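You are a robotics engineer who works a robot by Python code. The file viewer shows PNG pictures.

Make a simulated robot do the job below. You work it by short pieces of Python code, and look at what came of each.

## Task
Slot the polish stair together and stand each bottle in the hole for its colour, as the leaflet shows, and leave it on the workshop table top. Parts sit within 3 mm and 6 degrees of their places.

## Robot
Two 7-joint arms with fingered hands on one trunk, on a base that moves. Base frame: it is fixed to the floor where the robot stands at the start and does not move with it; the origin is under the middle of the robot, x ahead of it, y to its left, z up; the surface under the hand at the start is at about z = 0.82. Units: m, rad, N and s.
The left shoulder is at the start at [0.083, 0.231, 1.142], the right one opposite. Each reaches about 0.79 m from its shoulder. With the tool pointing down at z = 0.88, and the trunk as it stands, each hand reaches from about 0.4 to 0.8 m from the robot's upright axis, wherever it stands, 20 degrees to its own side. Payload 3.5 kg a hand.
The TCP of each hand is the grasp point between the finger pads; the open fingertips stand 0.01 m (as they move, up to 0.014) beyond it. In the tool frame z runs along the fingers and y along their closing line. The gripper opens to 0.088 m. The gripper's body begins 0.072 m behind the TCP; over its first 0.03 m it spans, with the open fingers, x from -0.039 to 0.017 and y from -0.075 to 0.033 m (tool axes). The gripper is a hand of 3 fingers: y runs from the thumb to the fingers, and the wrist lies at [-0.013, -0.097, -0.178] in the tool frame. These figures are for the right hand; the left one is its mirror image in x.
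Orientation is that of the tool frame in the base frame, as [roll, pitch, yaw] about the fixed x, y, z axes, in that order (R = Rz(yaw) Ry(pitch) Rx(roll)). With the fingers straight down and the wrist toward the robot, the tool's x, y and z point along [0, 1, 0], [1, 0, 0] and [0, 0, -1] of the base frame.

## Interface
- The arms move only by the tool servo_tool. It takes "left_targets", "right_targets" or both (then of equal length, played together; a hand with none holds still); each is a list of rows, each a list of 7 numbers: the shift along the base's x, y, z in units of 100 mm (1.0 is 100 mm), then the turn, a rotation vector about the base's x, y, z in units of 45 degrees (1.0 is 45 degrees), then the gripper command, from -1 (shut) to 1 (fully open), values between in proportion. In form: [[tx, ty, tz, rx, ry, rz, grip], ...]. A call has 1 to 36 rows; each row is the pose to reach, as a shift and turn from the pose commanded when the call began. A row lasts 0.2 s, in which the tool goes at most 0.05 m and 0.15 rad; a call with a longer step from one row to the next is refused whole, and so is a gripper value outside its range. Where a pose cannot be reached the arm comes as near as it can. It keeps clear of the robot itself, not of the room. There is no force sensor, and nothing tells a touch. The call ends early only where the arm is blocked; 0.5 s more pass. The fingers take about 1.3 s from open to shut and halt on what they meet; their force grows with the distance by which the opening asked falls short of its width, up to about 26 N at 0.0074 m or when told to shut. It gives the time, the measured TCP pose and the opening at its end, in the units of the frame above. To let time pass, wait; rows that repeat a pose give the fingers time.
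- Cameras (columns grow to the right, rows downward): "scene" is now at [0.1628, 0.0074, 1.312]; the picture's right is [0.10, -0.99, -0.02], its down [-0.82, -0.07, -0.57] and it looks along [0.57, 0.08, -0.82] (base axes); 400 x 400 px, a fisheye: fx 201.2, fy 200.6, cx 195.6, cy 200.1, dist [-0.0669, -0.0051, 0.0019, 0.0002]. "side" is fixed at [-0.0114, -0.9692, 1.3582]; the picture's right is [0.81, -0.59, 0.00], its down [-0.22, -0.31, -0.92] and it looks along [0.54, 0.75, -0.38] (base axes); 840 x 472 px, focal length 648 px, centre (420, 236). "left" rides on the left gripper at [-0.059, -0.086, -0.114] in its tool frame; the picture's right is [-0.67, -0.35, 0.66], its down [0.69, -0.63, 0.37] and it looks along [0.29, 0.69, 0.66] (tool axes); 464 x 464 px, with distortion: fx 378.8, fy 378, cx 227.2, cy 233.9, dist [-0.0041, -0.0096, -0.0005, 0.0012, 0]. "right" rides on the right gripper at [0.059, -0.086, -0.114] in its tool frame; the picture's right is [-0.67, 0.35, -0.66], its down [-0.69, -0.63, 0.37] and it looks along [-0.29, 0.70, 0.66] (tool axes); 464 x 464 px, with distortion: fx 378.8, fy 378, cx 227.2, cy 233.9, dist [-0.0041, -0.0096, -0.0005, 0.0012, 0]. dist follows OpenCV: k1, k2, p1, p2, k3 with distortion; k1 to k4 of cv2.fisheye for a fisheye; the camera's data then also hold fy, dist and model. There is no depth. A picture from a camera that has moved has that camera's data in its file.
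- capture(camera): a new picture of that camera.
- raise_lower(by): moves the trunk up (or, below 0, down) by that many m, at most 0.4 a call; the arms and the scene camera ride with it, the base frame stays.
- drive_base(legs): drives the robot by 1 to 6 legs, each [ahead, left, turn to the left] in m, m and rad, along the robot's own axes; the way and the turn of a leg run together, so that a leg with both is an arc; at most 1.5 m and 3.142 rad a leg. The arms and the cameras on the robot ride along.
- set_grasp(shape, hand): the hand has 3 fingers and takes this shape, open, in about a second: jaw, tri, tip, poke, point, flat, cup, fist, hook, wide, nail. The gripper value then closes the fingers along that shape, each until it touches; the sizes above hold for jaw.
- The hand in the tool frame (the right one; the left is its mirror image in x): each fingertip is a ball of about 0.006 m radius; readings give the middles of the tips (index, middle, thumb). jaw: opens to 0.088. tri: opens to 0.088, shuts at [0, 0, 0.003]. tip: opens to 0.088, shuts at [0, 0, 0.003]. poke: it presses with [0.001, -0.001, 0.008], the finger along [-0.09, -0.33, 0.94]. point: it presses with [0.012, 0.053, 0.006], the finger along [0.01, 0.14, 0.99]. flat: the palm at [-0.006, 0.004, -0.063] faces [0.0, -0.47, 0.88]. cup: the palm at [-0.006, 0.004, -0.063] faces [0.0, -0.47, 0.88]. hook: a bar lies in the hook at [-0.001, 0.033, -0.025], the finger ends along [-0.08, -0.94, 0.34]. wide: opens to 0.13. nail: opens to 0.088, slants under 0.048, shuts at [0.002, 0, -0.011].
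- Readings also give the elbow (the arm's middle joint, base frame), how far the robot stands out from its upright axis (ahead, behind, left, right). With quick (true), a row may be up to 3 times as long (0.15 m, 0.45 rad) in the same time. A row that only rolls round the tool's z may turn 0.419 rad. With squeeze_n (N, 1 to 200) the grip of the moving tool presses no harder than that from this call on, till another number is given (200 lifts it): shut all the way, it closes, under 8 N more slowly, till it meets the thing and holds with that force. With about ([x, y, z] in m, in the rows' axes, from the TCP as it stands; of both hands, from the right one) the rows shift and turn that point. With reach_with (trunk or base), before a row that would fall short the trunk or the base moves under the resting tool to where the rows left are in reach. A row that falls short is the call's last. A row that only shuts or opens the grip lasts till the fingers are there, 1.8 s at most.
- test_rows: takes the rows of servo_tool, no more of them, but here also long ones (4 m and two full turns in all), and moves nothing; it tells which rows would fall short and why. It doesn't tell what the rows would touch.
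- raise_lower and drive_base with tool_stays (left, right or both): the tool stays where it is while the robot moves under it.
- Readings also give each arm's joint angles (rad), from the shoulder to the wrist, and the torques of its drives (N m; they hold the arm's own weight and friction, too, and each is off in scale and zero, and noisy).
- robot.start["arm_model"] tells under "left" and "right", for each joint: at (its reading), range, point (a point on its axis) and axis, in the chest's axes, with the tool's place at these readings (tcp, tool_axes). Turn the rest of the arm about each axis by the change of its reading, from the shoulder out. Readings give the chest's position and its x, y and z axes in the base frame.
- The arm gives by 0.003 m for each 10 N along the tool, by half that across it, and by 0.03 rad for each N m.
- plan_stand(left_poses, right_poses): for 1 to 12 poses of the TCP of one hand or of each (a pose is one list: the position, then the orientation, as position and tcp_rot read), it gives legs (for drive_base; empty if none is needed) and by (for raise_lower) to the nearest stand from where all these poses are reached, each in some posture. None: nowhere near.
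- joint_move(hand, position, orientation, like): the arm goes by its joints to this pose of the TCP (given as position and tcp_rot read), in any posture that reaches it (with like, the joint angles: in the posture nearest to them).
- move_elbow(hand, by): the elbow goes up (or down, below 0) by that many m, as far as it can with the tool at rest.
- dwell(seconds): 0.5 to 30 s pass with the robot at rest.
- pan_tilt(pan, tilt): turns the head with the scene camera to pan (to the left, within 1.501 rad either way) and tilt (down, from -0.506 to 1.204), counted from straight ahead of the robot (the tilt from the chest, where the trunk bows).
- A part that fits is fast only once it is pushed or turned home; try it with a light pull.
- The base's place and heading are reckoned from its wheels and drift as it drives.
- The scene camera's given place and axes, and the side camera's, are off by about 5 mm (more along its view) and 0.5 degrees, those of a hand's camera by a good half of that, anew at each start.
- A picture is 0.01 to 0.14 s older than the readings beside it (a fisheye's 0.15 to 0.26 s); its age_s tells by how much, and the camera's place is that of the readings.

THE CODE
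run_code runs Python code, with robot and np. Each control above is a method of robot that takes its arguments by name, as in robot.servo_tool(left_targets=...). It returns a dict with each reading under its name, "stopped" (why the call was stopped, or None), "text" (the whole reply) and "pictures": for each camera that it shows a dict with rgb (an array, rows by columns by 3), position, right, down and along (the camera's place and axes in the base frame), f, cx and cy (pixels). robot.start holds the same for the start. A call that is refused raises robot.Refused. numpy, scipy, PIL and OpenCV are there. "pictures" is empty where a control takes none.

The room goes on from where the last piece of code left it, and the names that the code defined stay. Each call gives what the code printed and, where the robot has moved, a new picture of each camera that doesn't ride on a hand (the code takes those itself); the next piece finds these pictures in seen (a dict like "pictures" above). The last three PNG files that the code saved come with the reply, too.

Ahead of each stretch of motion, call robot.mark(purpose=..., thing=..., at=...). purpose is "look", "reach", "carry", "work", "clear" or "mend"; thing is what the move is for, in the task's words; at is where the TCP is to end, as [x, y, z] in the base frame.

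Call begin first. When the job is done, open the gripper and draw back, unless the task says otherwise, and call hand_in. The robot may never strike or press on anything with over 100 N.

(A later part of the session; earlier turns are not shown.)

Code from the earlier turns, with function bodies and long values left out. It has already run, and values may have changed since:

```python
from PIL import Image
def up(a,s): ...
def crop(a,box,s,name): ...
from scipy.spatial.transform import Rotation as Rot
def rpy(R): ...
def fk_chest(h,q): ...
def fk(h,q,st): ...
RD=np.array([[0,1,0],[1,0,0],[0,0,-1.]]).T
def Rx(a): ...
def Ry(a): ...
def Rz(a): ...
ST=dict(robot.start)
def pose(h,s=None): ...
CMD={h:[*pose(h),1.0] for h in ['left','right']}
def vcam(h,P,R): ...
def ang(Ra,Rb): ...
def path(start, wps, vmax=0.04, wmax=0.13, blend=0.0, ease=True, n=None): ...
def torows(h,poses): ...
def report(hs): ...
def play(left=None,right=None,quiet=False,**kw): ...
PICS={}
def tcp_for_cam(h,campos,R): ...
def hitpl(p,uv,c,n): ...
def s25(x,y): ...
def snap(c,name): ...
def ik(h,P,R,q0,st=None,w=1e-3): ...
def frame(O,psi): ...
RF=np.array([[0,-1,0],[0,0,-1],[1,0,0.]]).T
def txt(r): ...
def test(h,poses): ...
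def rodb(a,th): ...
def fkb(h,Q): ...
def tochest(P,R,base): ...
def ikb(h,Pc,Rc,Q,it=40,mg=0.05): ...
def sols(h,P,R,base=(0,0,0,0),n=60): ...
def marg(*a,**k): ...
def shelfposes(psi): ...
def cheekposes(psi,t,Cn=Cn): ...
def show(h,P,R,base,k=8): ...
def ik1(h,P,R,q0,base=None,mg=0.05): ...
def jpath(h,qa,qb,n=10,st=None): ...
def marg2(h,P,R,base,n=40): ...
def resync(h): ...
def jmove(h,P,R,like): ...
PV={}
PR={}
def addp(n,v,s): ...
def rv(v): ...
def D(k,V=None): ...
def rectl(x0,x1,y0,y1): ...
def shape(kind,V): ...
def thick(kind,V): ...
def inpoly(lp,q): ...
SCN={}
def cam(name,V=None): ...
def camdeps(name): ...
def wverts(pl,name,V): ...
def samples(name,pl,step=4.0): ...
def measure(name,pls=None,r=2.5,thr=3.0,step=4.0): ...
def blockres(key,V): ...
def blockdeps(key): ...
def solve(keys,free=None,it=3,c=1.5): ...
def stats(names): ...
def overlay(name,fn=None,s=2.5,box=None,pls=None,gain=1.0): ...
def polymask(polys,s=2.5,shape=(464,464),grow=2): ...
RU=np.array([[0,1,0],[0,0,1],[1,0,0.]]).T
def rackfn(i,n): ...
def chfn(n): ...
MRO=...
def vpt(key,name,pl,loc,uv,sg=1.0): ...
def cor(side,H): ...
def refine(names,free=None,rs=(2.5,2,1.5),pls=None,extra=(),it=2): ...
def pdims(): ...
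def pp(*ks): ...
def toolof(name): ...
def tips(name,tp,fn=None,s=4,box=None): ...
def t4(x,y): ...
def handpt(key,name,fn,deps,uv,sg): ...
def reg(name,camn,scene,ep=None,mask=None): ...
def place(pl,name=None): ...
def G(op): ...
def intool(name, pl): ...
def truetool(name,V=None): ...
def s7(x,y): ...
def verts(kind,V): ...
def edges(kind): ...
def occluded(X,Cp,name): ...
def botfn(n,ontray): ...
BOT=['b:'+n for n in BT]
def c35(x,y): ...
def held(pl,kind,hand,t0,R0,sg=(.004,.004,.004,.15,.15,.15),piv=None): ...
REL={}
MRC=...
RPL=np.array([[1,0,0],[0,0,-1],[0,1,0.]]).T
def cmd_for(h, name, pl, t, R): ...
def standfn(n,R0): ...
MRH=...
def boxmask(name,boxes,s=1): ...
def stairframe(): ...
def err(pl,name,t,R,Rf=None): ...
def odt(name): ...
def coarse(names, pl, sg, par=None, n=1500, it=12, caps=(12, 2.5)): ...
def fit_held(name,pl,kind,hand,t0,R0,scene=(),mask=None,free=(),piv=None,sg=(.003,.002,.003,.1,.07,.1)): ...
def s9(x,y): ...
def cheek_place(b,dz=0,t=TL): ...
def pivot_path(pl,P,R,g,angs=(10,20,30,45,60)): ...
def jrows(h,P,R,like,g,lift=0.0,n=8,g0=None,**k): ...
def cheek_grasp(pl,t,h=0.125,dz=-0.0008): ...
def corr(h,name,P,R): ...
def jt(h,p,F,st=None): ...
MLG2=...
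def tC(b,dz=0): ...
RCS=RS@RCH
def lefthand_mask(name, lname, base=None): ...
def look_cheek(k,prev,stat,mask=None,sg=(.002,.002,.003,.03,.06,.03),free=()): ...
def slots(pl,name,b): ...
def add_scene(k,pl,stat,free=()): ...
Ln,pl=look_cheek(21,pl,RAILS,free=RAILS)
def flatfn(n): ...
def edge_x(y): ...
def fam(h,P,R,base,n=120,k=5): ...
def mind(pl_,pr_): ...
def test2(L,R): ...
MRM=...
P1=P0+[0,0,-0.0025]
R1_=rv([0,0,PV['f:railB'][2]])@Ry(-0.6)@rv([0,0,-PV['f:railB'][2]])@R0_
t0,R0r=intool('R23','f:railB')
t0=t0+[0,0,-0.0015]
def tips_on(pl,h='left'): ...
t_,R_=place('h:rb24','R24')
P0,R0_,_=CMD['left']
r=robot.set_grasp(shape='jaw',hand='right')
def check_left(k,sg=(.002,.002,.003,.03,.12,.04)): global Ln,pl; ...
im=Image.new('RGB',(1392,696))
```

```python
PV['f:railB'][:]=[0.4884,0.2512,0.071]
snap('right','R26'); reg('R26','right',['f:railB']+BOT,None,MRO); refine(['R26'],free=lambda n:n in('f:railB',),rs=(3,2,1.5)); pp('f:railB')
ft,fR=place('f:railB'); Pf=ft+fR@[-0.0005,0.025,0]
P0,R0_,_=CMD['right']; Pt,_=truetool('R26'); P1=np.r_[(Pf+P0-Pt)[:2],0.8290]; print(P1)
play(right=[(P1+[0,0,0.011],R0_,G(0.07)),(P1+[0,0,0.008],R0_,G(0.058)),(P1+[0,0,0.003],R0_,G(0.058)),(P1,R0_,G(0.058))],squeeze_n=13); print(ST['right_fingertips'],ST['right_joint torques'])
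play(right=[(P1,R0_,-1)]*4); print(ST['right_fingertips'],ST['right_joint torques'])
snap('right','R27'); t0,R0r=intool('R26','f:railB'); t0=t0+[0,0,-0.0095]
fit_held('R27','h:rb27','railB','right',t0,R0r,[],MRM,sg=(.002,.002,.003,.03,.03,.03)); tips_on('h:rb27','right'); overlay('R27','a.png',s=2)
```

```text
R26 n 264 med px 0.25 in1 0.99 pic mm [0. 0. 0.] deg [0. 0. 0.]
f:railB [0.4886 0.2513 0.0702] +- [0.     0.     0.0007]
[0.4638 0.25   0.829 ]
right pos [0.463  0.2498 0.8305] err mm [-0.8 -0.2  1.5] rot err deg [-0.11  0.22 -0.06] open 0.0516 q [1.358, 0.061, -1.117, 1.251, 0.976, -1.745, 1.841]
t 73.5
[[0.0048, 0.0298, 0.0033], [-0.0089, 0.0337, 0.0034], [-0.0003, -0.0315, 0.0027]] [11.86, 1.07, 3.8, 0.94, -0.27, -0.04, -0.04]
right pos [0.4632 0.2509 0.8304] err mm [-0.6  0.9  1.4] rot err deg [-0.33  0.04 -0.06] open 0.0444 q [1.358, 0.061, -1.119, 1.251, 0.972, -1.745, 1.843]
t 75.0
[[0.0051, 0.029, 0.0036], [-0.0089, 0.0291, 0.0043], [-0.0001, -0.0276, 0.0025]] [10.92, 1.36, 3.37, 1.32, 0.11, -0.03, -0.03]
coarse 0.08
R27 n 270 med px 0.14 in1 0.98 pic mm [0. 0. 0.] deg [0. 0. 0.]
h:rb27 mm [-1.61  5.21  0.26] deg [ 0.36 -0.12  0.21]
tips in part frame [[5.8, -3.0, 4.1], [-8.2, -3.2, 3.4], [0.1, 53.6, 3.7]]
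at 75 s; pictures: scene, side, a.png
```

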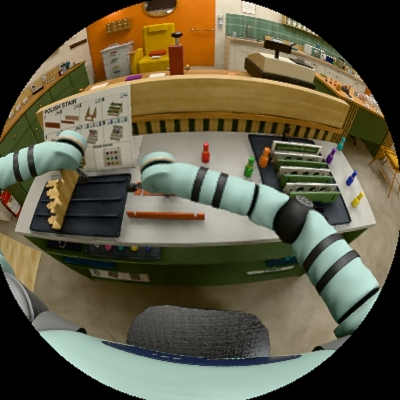

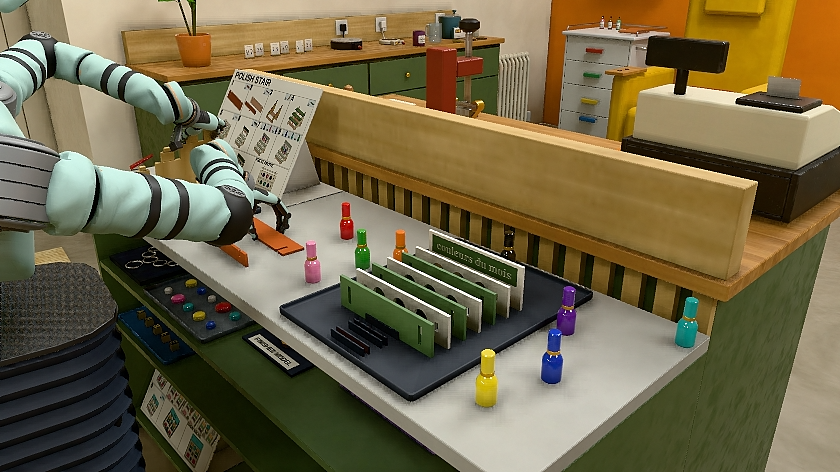

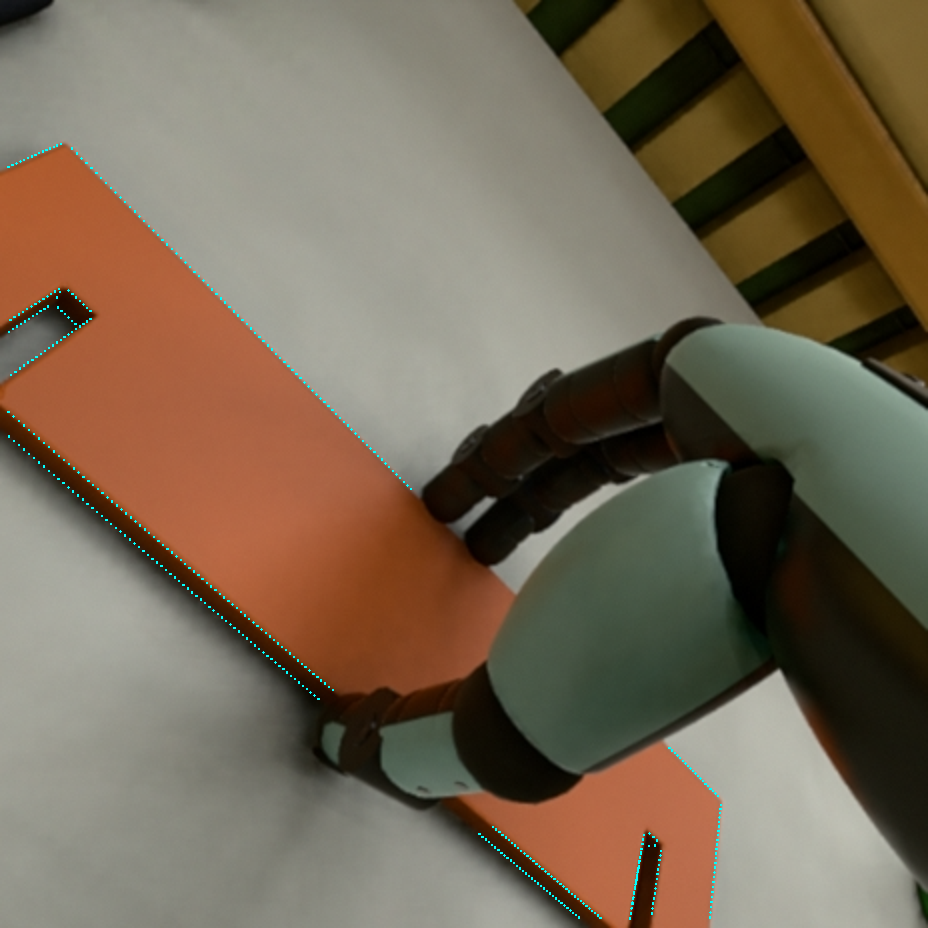

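```python
P0,R0_,_=CMD['right']
play(right=[(P0+[0,0,0.004],R0_,-1),(P0+[0,0,0.008],R0_,-1)]); print(ST['right_fingertips'])
snap('right','R28')
fit_held('R28','h:rb28','railB','right',*REL['h:rb27'](PV),[],MRM,sg=(.002,.002,.004,.05,.05,.03)); tips_on('h:rb28','right'); overlay('R28','a.png',s=2)
print(place('h:rb28','R28'))
```

```text
right pos [0.463  0.2507 0.8374] err mm [-0.8  0.7  0.4] rot err deg [-0.33  0.04 -0.12] open 0.0349 q [1.361, 0.068, -1.107, 1.272, 0.986, -1.772, 1.85]
t 75.9
[[0.0051, 0.0233, 0.0035], [-0.0089, 0.0222, 0.0032], [0.0004, -0.0183, 0.002]]
coarse 0.08
R28 n 271 med px 0.13 in1 0.98 pic mm [0. 0. 0.] deg [0. 0. 0.]
h:rb28 mm [ 0.88 -0.03  6.03] deg [0.1  0.04 0.76]
tips in part frame [[5.2, 2.9, 10.1], [-8.9, 3.7, 10.4], [-0.4, 44.4, 10.4]]
(array([0.4892, 0.2521, 0.824 ]), array([[-0.0547, -0.9985,  0.0065],
       [ 0.9985, -0.0547,  0.0001],
       [ 0.0003,  0.0065,  1.    ]]))
at 76 s; pictures: scene, side, a.png
```

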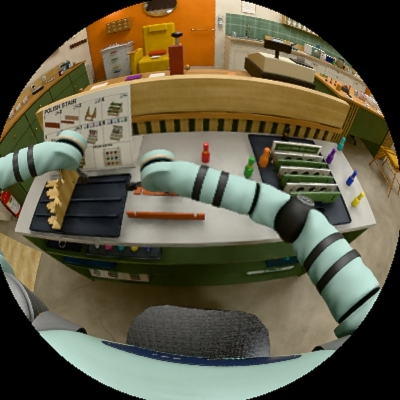

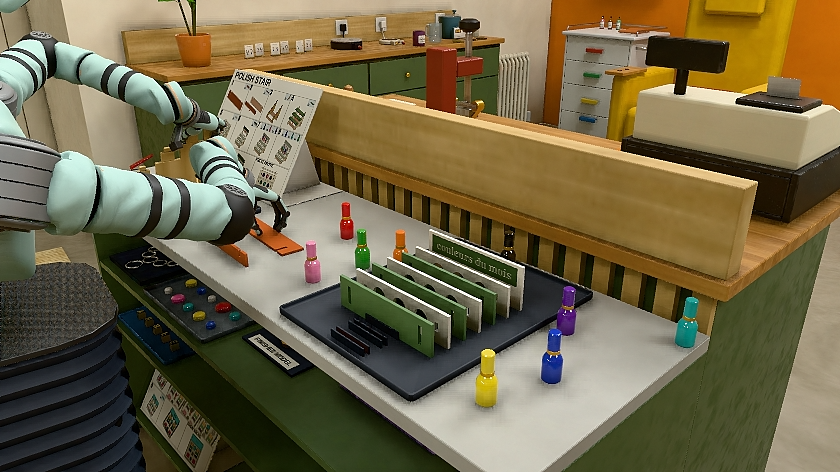

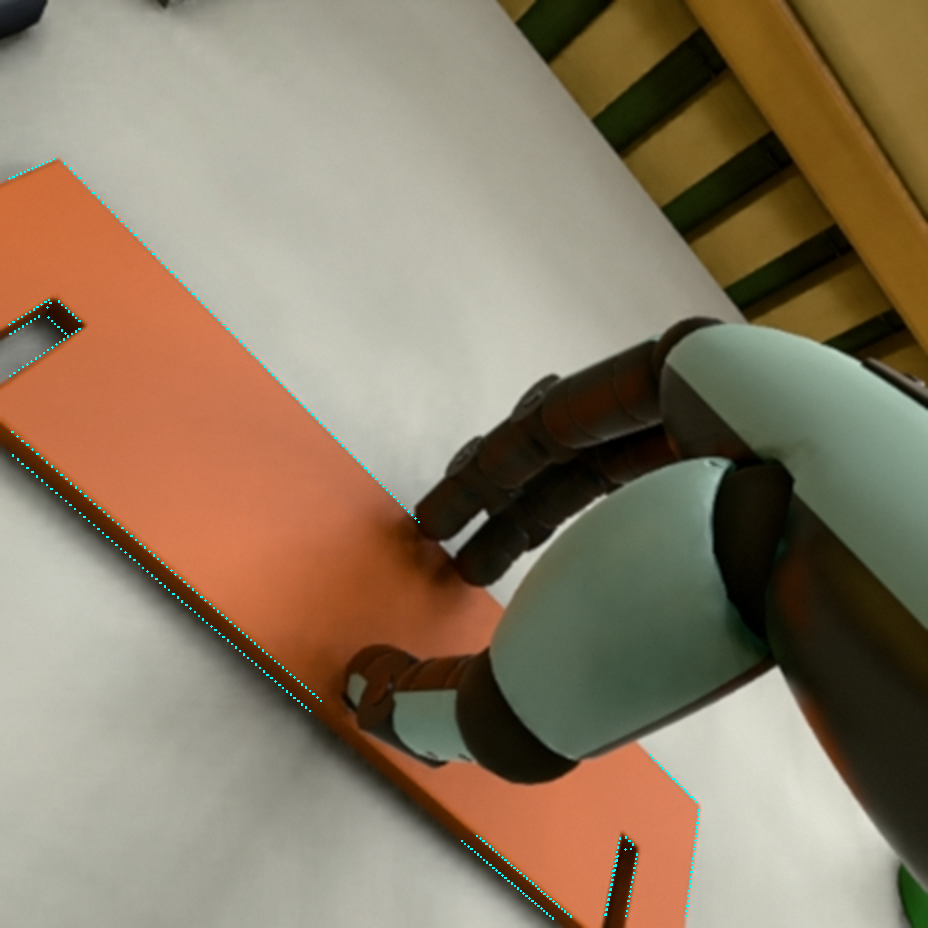

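```python
for y in [0.18,0.21,0.24]:
  for phi in [0,12]:
    R=Rz(7.1+phi)@RF; P=np.array([edge_x(y)-0.011,y,0.8245])
    w=jrows('right',P-R[:,2]*0.022+[0,0,0.06],R,[1.5,0.1,-1.8,2.1,1.0,-2.2,-0.3],G(0.02),lift=0.06)+[(P-R[:,2]*0.022,R,0),(P,R,0)]
    print(y,phi,end=' '); r=test('right',path(CMD['right'],[(CMD['right'][0]+[0,0,.05],CMD['right'][1],0)]+w,ease=False))
print(np.array([x[0] for x in w]))
```

```text
0.18 0 right hand would fall short: row 29, 30, 31 (row 29: joint 7 at its end (1 is at the shoulder); short by 0.009 m and 3.002 rad; another posture of the arm reaches the last pose; with reach_with the robot looks for a place from which the rows are in reach)
0.18 12 right hand would fall short: row 29, 30, 31, 32 (row 29: joint 7 at its end (1 is at the shoulder); short by 0.006 m and 2.88 rad; another posture of the arm reaches the last pose; with reach_with the robot looks for a place from which the rows are in reach)
0.21 0 right hand would fall short: row 29, 30, 31 (row 29: joint 7 at its end (1 is at the shoulder); short by 0.009 m and 2.985 rad; another posture of the arm reaches the last pose; with reach_with the robot looks for a place from which the rows are in reach)
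0.21 12 right hand would fall short: row 29, 30, 31, 32 (row 29: joint 7 at its end (1 is at the shoulder); short by 0.006 m and 2.862 rad; another posture of the arm reaches the last pose; with reach_with the robot looks for a place from which the rows are in reach)
0.24 0 right hand would fall short: row 29, 30, 31 (row 29: joint 7 at its end (1 is at the shoulder); short by 0.008 m and 2.967 rad; another posture of the arm reaches the last pose; with reach_with the robot looks for a place from which the rows are in reach)
0.24 12 right hand would fall short: row 29, 30, 31, 32 (row 29: joint 7 at its end (1 is at the shoulder); short by 0.005 m and 2.862 rad; another posture of the arm reaches the last pose; with reach_with the robot looks for a place from which the rows are in reach)
[[0.4306 0.2505 0.8617]
 [0.401  0.2471 0.8844]
 [0.3749 0.2419 0.9027]
 [0.3514 0.2369 0.9144]
 [0.3291 0.2336 0.9182]
 [0.3065 0.2322 0.9137]
 [0.2822 0.2324 0.9019]
 [0.2552 0.2328 0.8845]
 [0.2552 0.2328 0.8245]
 [0.276  0.24   0.8245]]
at 77 s; pictures: scene, side
```

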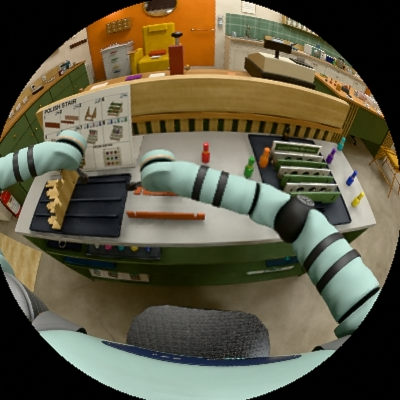

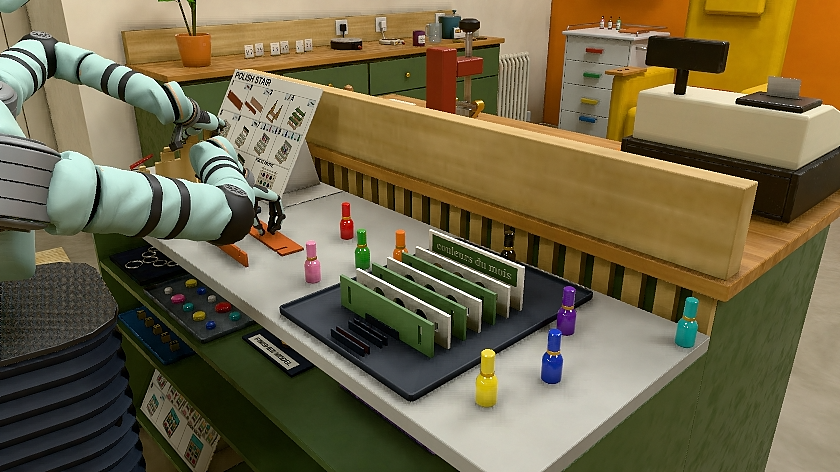

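```python
def torows(h,poses):
    P0,R0_,_=CMD[h]; out=[]; prev=np.zeros(3)
    for p,R,g in poses:
        v=Rot.from_matrix(R@R0_.T).as_rotvec(); a=np.linalg.norm(v)
        if a>1e-6:
            v2=v*(a-2*np.pi)/a
            if np.linalg.norm(v2-prev)<np.linalg.norm(v-prev): v=v2
        prev=v; out.append([*map(float,(p-P0)*10),*map(float,v/(np.pi/4)),float(np.clip(g,-1,1))])
    return out
for y in [0.18,0.21,0.24]:
  for phi in [0,12]:
    R=Rz(7.1+phi)@RF; P=np.array([edge_x(y)-0.011,y,0.8245])
    w=jrows('right',P-R[:,2]*0.022+[0,0,0.06],R,[1.5,0.1,-1.8,2.1,1.0,-2.2,-0.3],G(0.02),lift=0.06)+[(P-R[:,2]*0.022,R,0),(P,R,0)]
    print(y,phi,end=' '); r=test('right',path(CMD['right'],[(CMD['right'][0]+[0,0,.05],CMD['right'][1],0)]+w,ease=False))
print(ST['right_fingertips'],ST['left_fingertips'])
```

```text
0.18 0 every row is in reach
0.18 12 every row is in reach
0.21 0 every row is in reach
0.21 12 every row is in reach
0.24 0 every row is in reach
0.24 12 every row is in reach
[[0.0051, 0.0233, 0.0035], [-0.0089, 0.0222, 0.0032], [0.0004, -0.0183, 0.002]] [[-0.0033, 0.033, 0.005], [0.0098, 0.0446, 0.0033], [0.0003, -0.0372, 0.0043]]
at 77 s; pictures: scene, side
```

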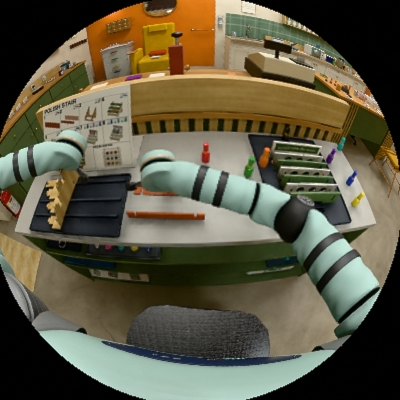

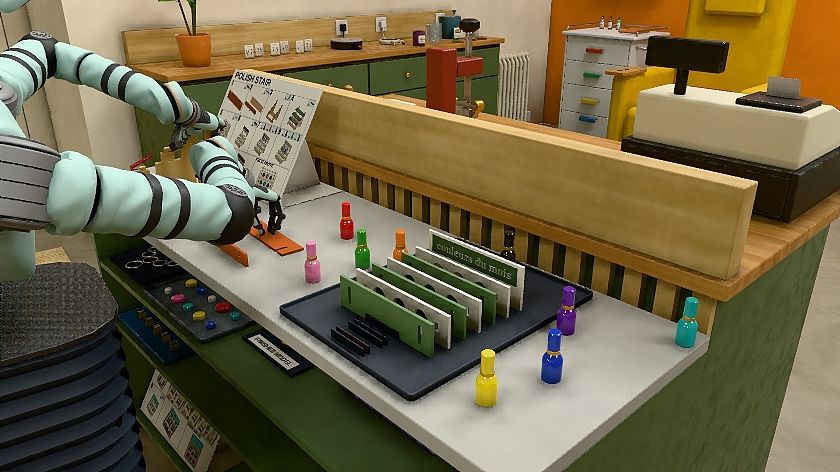

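```python
PV['f:railB'][:]=[0.4892,0.2521,0.0547]
ft,fR=place('t:railF'); Rg=rv([0,0,PV['t:railF'][2]])@RD; Pg=ft+[0,0,0.0215]+Rg@[0,0.0008,0]; g=G(0.020)
P0,R0_,_=CMD['right']
robot.mark(purpose='mend',thing='front rail, as a rake for the fallen rail',at=Pg.tolist())
w=[(P0+[0,0,0.02],R0_,g,0.02),(Pg+[0.04,0,0.04],Rg,g,0.03),(Pg+[0,0,0.032],Rg,g,0.025),(Pg,Rg,g,0.011)]
pa=path(CMD['right'],w,blend=0.7); r=test('right',pa+[(np.array([0.32,0.228,0.846]),Rz(14)@RD,-1)]); assert 'every row' in r['text']
play(right=pa); print(ST['right_fingertips'])
snap('right','R29'); reg('R29','right',['t:railF','f:railB']+BOT,None,MRH); refine(['R29'],free=lambda n:n in('pic:R29',),rs=(3,2,1.5))
t_,R_=intool('R29','t:railF'); print(t_+R_@[0,.028,0],R_); overlay('R29','a.png',s=2)
```

```text
every row is in reach
right pos [0.3638 0.2412 0.8424] err mm [ 0.  -1.1 -0.3] rot err deg [-0.17  0.02 -0.02] open 0.0211 q [1.23, 0.084, -1.134, 1.658, 1.134, -2.197, 2.21]
t 79.4
[[0.0047, 0.016, 0.0025], [-0.009, 0.0163, 0.0027], [-0.0001, -0.0173, 0.0016]]
R29 n 470 med px 0.32 in1 0.97 pic mm [ 0.1  -0.49 -0.97] deg [ 0.18  0.05 -0.05]
[ 0.0009 -0.0004 -0.0062] [[ 1.     -0.0033  0.0019]
 [-0.0019 -0.0049  1.    ]
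 [-0.0033 -1.     -0.0049]]
at 79 s; pictures: scene, side, a.png
```

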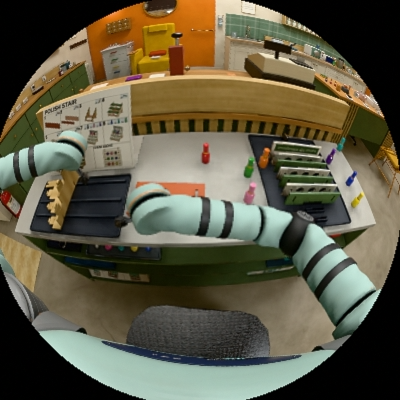

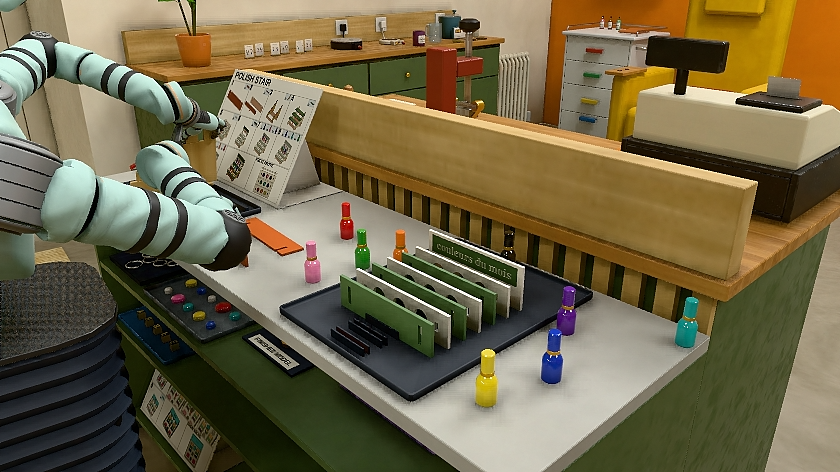

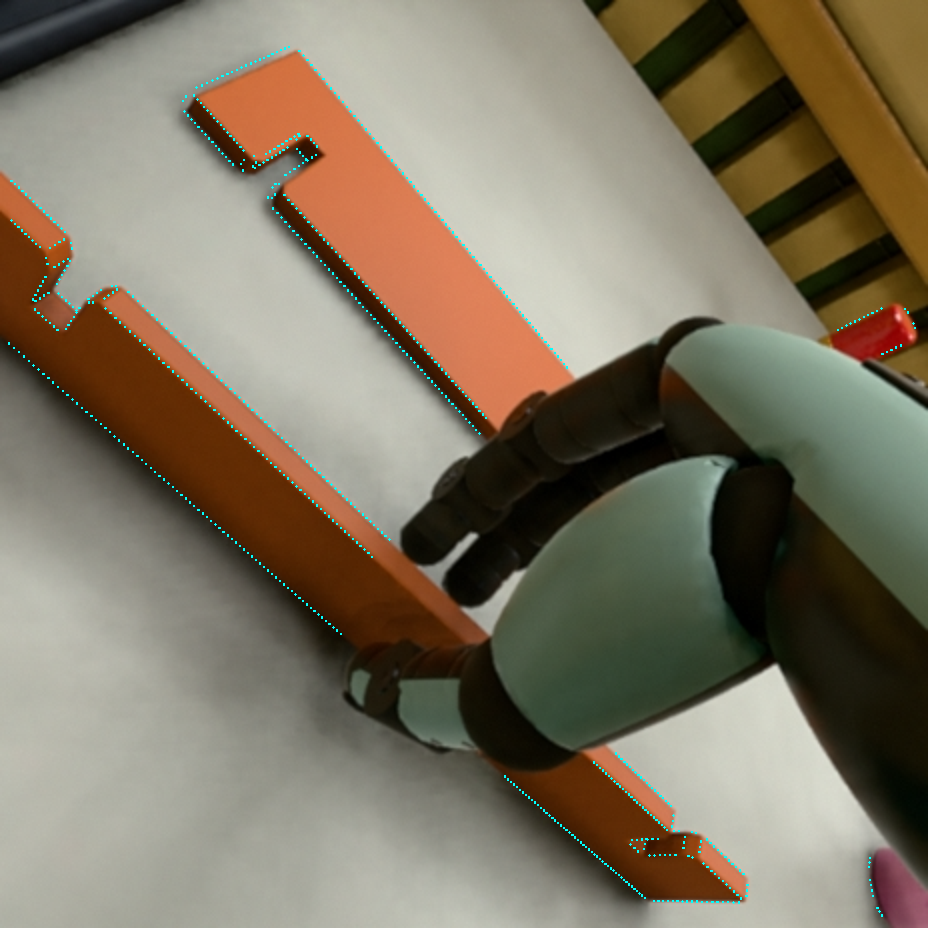

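```python
P0,R0_,_=CMD['right']
play(right=[(P0,R0_,G(0.009)),(P0,R0_,-1),(P0,R0_,-1)],squeeze_n=16); print(ST['right_fingertips'],ST['right_elbow'])
Rr=Rz(3.5); Pb=np.array([0.4892,0.2505,P0[2]])+Rr@[0.014,0,0.011]
w=[(P0+[0,0,0.022],R0_,-1,0.012),(Pb+[-0.01,0,0.012],Rr@RD,-1,0.035),(Pb,Rr@RD,-1,0.012)]
play(right=path(CMD['right'],w,blend=0.6)); print(ST['right_fingertips'],ST['right_elbow'])
snap('right','R30')
fit_held('R30','h:rf30','railF','right',np.array([0,0,0.022]),RPL,[],MRC)
SCN['R30']+=['f:railB']; refine(['R30'],free=lambda n:n in('h:rf30','f:railB'),rs=(3,2,1.5)); pp('f:railB')
ft,fR=place('f:railB'); Rr=rv([0,0,PV['f:railB'][2]]); err('h:rf30','R30',ft+Rr@[0.008,0,-0.001],Rr@RU,Rr)
overlay('R30','a.png',s=2)
```

```text
right pos [0.3638 0.2412 0.8428] err mm [ 0.  -1.1  0.1] rot err deg [-0.17  0.02 -0.02] open 0.0 q [1.23, 0.084, -1.134, 1.658, 1.136, -2.197, 2.21]
t 80.9
[[0.005, 0.0064, 0.0054], [-0.0104, 0.0061, 0.0047], [-0.0003, -0.0086, 0.0029]] [0.2635, -0.061, 0.9724]
right pos [0.5032 0.2522 0.8551] err mm [0.  0.8 1.4] rot err deg [-0.12  0.03  0.24] open 0.0 q [1.443, 0.028, -1.051, 1.058, 1.005, -1.653, 1.691]
t 83.2
[[0.0012, 0.006, 0.0033], [-0.0093, 0.0022, 0.0017], [0.0062, -0.0073, 0.0026]] [0.2809, -0.0276, 1.0299]
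coarse 0.41
R30 n 244 med px 0.08 in1 1.00 pic mm [0. 0. 0.] deg [0. 0. 0.]
h:rf30 mm [-3.12  0.3   1.8 ] deg [ 2.85 -2.44 28.45]
R30 n 296 med px 0.10 in1 0.92 pic mm [0. 0. 0.] deg [0. 0. 0.]
f:railB [0.4897 0.2584 0.0789] +- [0.0015 0.0199 0.003 ]
off its place (a,b,h) mm [  5.32 -11.87   7.79] deg [ -2.71   2.76 -29.21]
at 83 s; pictures: scene, side, a.png
```

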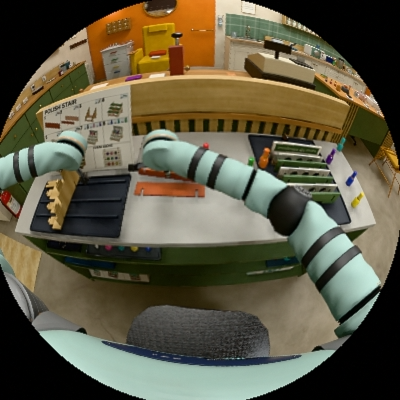

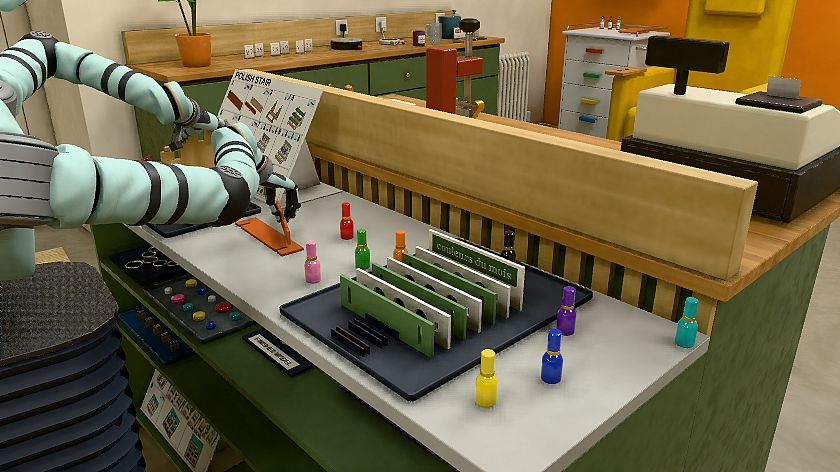

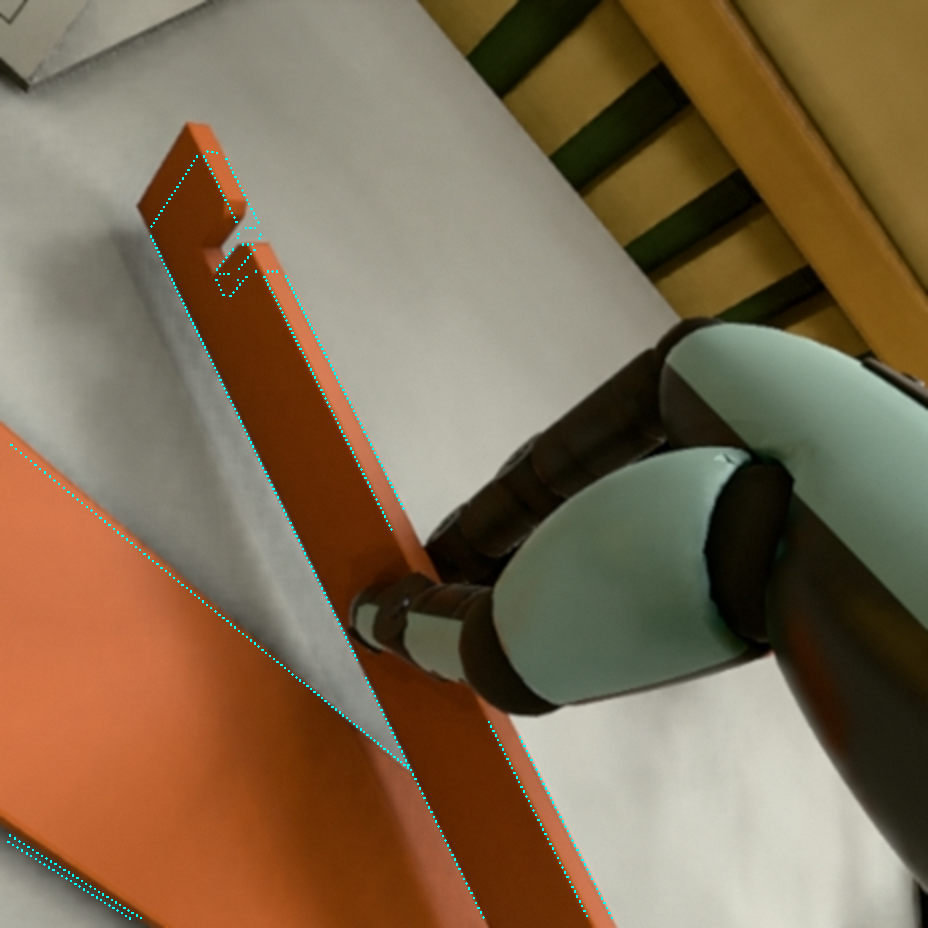

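```python
PV['f:railB'][:]=[0.4890,0.2505,0.0547]
P0,R0_,_=CMD['right']
play(right=[(P0,R0_,G(0.0032))]*2,squeeze_n=200); print(ST['right_fingertips'])
snap('right','R31')
t0,R0r=REL['h:rf30'](PV)
held('h:rf31','railF','right',np.array([0,0,0.022]),RPL); reg('R31','right',['h:rf31'],None,MRC)
def multi(name,pl,starts,sg):
    best=None
    for s in starts:
        PV[pl][:]=s; sc=coarse(name,pl,sg,n=700,it=10)
        if best is None or sc<best[0]: best=(sc,PV[pl].copy())
    PV[pl][:]=best[1]; PR[pl]=(best[1].copy(),PR[pl][1]); print('coarse',round(best[0],2))
    refine([name],free=lambda n:n==pl,rs=(2.5,2,1.5),pls=[pl]); print(pl,'mm',(PV[pl][:3]*1e3).round(2),'deg',np.degrees(PV[pl][3:]).round(2))
multi('R31','h:rf31',[[0,0,0,0,0,np.radians(a)] for a in (0,10,20,30)],(.004,.002,.003,.08,.06,.08)); overlay('R31','a.png',s=2)
```

```text
right pos [0.5033 0.2521 0.8551] err mm [0.1 0.7 1.4] rot err deg [-0.12  0.03  0.24] open 0.0036 q [1.443, 0.028, -1.051, 1.058, 1.005, -1.653, 1.691]
t 84.2
[[0.0012, 0.008, 0.0028], [-0.0087, 0.0044, 0.002], [0.006, -0.0083, 0.0033]]
coarse 0.09
R31 n 294 med px 0.11 in1 1.00 pic mm [0. 0. 0.] deg [0. 0. 0.]
h:rf31 mm [2.92 2.08 1.3 ] deg [ 0.99  0.13 26.3 ]
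at 84 s; pictures: scene, side, a.png
```

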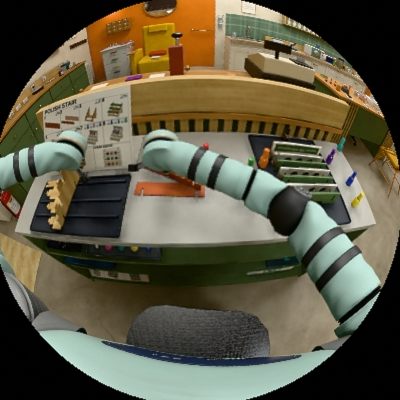

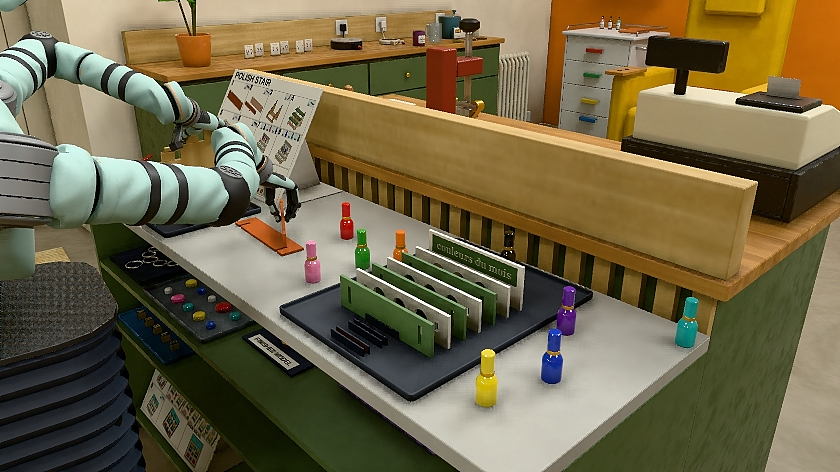

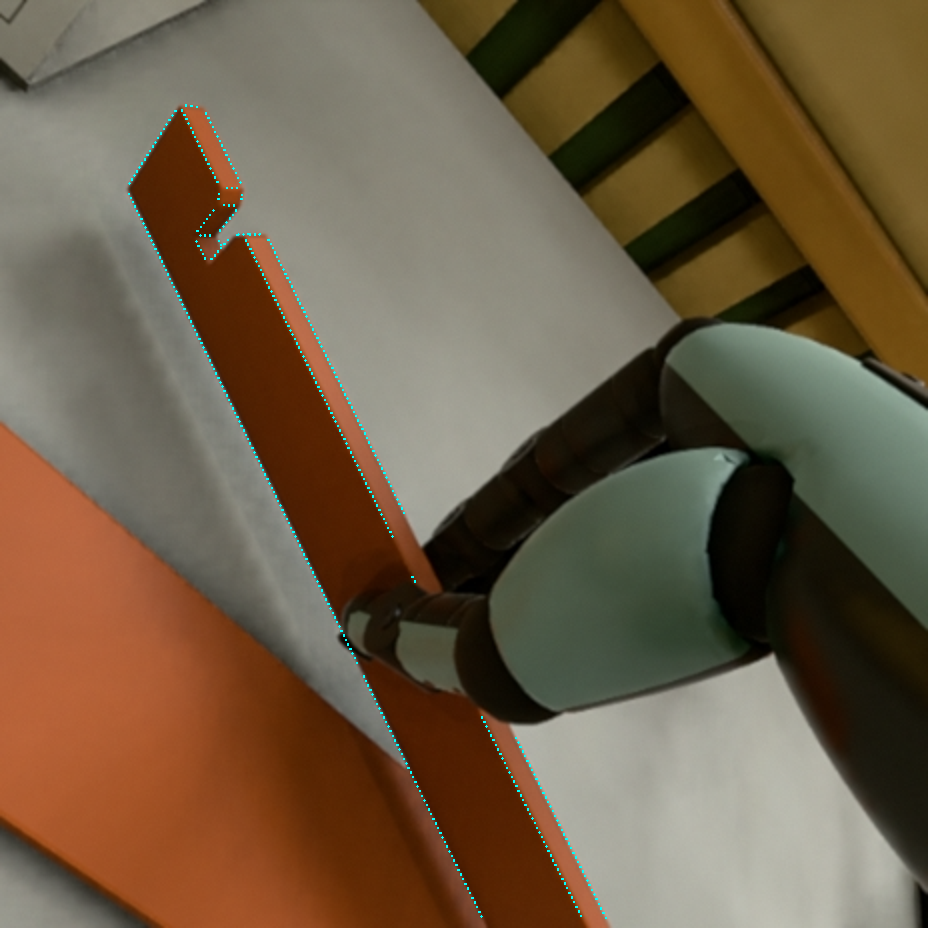

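```python
import inspect
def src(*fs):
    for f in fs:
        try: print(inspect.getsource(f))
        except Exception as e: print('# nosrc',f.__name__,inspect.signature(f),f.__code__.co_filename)
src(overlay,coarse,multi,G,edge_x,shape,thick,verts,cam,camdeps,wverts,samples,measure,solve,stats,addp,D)
```

```text
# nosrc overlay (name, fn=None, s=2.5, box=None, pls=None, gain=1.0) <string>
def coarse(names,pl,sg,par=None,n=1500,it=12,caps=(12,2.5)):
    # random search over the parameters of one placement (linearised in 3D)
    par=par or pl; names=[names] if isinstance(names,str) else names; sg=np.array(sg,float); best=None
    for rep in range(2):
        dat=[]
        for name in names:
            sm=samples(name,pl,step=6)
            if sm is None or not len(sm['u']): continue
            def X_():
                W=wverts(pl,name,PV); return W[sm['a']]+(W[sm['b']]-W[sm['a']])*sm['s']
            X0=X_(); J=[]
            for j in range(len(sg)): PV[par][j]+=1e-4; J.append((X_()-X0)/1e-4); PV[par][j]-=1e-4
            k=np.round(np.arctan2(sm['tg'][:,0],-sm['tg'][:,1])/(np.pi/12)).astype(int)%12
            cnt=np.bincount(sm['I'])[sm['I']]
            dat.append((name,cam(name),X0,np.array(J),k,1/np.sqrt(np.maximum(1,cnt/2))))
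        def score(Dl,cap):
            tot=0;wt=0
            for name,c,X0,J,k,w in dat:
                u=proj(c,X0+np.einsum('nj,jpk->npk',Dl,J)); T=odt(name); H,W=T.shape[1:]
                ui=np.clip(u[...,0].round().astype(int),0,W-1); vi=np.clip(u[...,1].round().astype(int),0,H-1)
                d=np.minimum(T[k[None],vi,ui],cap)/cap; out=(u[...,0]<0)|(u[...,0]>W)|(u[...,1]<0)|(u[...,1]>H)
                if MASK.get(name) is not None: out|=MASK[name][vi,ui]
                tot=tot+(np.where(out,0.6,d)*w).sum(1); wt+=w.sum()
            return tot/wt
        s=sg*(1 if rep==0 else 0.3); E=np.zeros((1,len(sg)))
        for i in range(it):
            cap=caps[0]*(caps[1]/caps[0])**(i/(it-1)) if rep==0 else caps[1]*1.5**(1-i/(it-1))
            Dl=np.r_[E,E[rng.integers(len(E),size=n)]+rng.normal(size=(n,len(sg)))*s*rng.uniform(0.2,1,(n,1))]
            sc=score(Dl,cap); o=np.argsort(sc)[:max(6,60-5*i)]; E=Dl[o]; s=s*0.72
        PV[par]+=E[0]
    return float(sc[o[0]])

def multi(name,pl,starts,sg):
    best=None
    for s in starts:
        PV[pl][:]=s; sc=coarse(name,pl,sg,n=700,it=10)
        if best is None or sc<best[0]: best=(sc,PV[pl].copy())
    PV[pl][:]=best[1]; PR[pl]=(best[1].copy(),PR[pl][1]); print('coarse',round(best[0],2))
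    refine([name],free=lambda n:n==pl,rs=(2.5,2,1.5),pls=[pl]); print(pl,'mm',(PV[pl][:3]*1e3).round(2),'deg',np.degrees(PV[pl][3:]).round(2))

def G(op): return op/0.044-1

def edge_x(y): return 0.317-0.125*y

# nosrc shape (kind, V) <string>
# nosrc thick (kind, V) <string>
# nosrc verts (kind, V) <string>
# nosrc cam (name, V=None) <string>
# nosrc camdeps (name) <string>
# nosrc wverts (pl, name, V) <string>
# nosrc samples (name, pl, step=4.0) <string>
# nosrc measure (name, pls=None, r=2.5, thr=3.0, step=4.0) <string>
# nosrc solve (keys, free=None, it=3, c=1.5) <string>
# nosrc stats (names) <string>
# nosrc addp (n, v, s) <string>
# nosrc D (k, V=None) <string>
at 84 s; pictures: none, as the robot has not moved
```

```python
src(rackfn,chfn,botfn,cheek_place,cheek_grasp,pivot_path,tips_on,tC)
snap('right','R32'); snap('side','S32'); snap('scene','C32'); snap('left','L32')
im=Image.new('RGB',(1680,944)); 
im.paste(Image.fromarray(PICS['S32']['rgb']).resize((1680,944),Image.BICUBIC),(0,0)); im.save('a.png')
im=Image.new('RGB',(1856,928)); im.paste(Image.fromarray(PICS['R32']['rgb']).resize((928,928),Image.BICUBIC),(0,0)); im.paste(Image.fromarray(PICS['L32']['rgb']).resize((928,928),Image.BICUBIC),(928,0)); im.save('b.png')
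Image.fromarray(PICS['C32']['rgb']).resize((1200,1200),Image.BICUBIC).save('c.png')
print({k:v for k,v in ST.items() if k not in('pictures','arm_model','text')})
```

```text
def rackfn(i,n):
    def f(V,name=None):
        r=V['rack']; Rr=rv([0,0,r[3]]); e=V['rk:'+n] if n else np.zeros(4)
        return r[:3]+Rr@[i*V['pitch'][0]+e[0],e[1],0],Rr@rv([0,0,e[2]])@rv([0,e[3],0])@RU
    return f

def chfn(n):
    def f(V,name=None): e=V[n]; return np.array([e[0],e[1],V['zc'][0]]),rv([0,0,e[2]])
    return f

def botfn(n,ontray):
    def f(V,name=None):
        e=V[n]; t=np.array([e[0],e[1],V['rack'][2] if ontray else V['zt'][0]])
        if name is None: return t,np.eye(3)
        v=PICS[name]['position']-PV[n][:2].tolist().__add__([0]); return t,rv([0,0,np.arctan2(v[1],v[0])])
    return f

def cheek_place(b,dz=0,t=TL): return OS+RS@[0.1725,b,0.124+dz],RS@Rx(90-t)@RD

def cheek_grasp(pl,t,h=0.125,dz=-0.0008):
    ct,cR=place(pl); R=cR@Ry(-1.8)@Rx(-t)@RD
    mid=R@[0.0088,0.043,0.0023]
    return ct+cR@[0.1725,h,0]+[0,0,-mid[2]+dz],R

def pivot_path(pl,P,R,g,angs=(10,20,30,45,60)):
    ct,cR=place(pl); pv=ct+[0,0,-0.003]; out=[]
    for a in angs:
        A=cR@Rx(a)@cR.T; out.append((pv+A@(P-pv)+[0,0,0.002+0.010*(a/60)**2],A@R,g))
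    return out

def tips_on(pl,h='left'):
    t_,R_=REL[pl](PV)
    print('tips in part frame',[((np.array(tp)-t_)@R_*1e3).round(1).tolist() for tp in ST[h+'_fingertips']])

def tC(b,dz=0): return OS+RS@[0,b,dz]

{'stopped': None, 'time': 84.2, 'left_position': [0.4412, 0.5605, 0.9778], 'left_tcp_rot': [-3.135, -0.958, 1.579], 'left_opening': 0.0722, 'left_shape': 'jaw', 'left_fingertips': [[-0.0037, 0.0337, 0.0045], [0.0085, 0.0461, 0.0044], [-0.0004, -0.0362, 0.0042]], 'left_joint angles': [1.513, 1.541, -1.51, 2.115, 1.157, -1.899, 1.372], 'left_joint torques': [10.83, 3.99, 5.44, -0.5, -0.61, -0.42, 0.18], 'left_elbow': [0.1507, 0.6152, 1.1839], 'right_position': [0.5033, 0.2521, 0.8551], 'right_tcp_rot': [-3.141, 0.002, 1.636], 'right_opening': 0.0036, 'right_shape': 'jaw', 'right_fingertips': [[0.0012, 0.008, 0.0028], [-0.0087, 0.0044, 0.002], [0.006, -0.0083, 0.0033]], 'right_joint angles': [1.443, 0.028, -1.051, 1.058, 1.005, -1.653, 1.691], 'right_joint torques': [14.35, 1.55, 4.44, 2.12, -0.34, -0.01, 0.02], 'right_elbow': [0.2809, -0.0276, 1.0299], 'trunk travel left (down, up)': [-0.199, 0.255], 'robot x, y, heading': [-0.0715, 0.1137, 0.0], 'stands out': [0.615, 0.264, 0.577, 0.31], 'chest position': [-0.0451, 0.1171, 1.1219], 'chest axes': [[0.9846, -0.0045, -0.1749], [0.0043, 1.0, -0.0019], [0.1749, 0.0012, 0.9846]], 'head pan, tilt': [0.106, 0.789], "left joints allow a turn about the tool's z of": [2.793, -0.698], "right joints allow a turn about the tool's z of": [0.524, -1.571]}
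at 85 s; pictures: a.png, b.png, c.png
```

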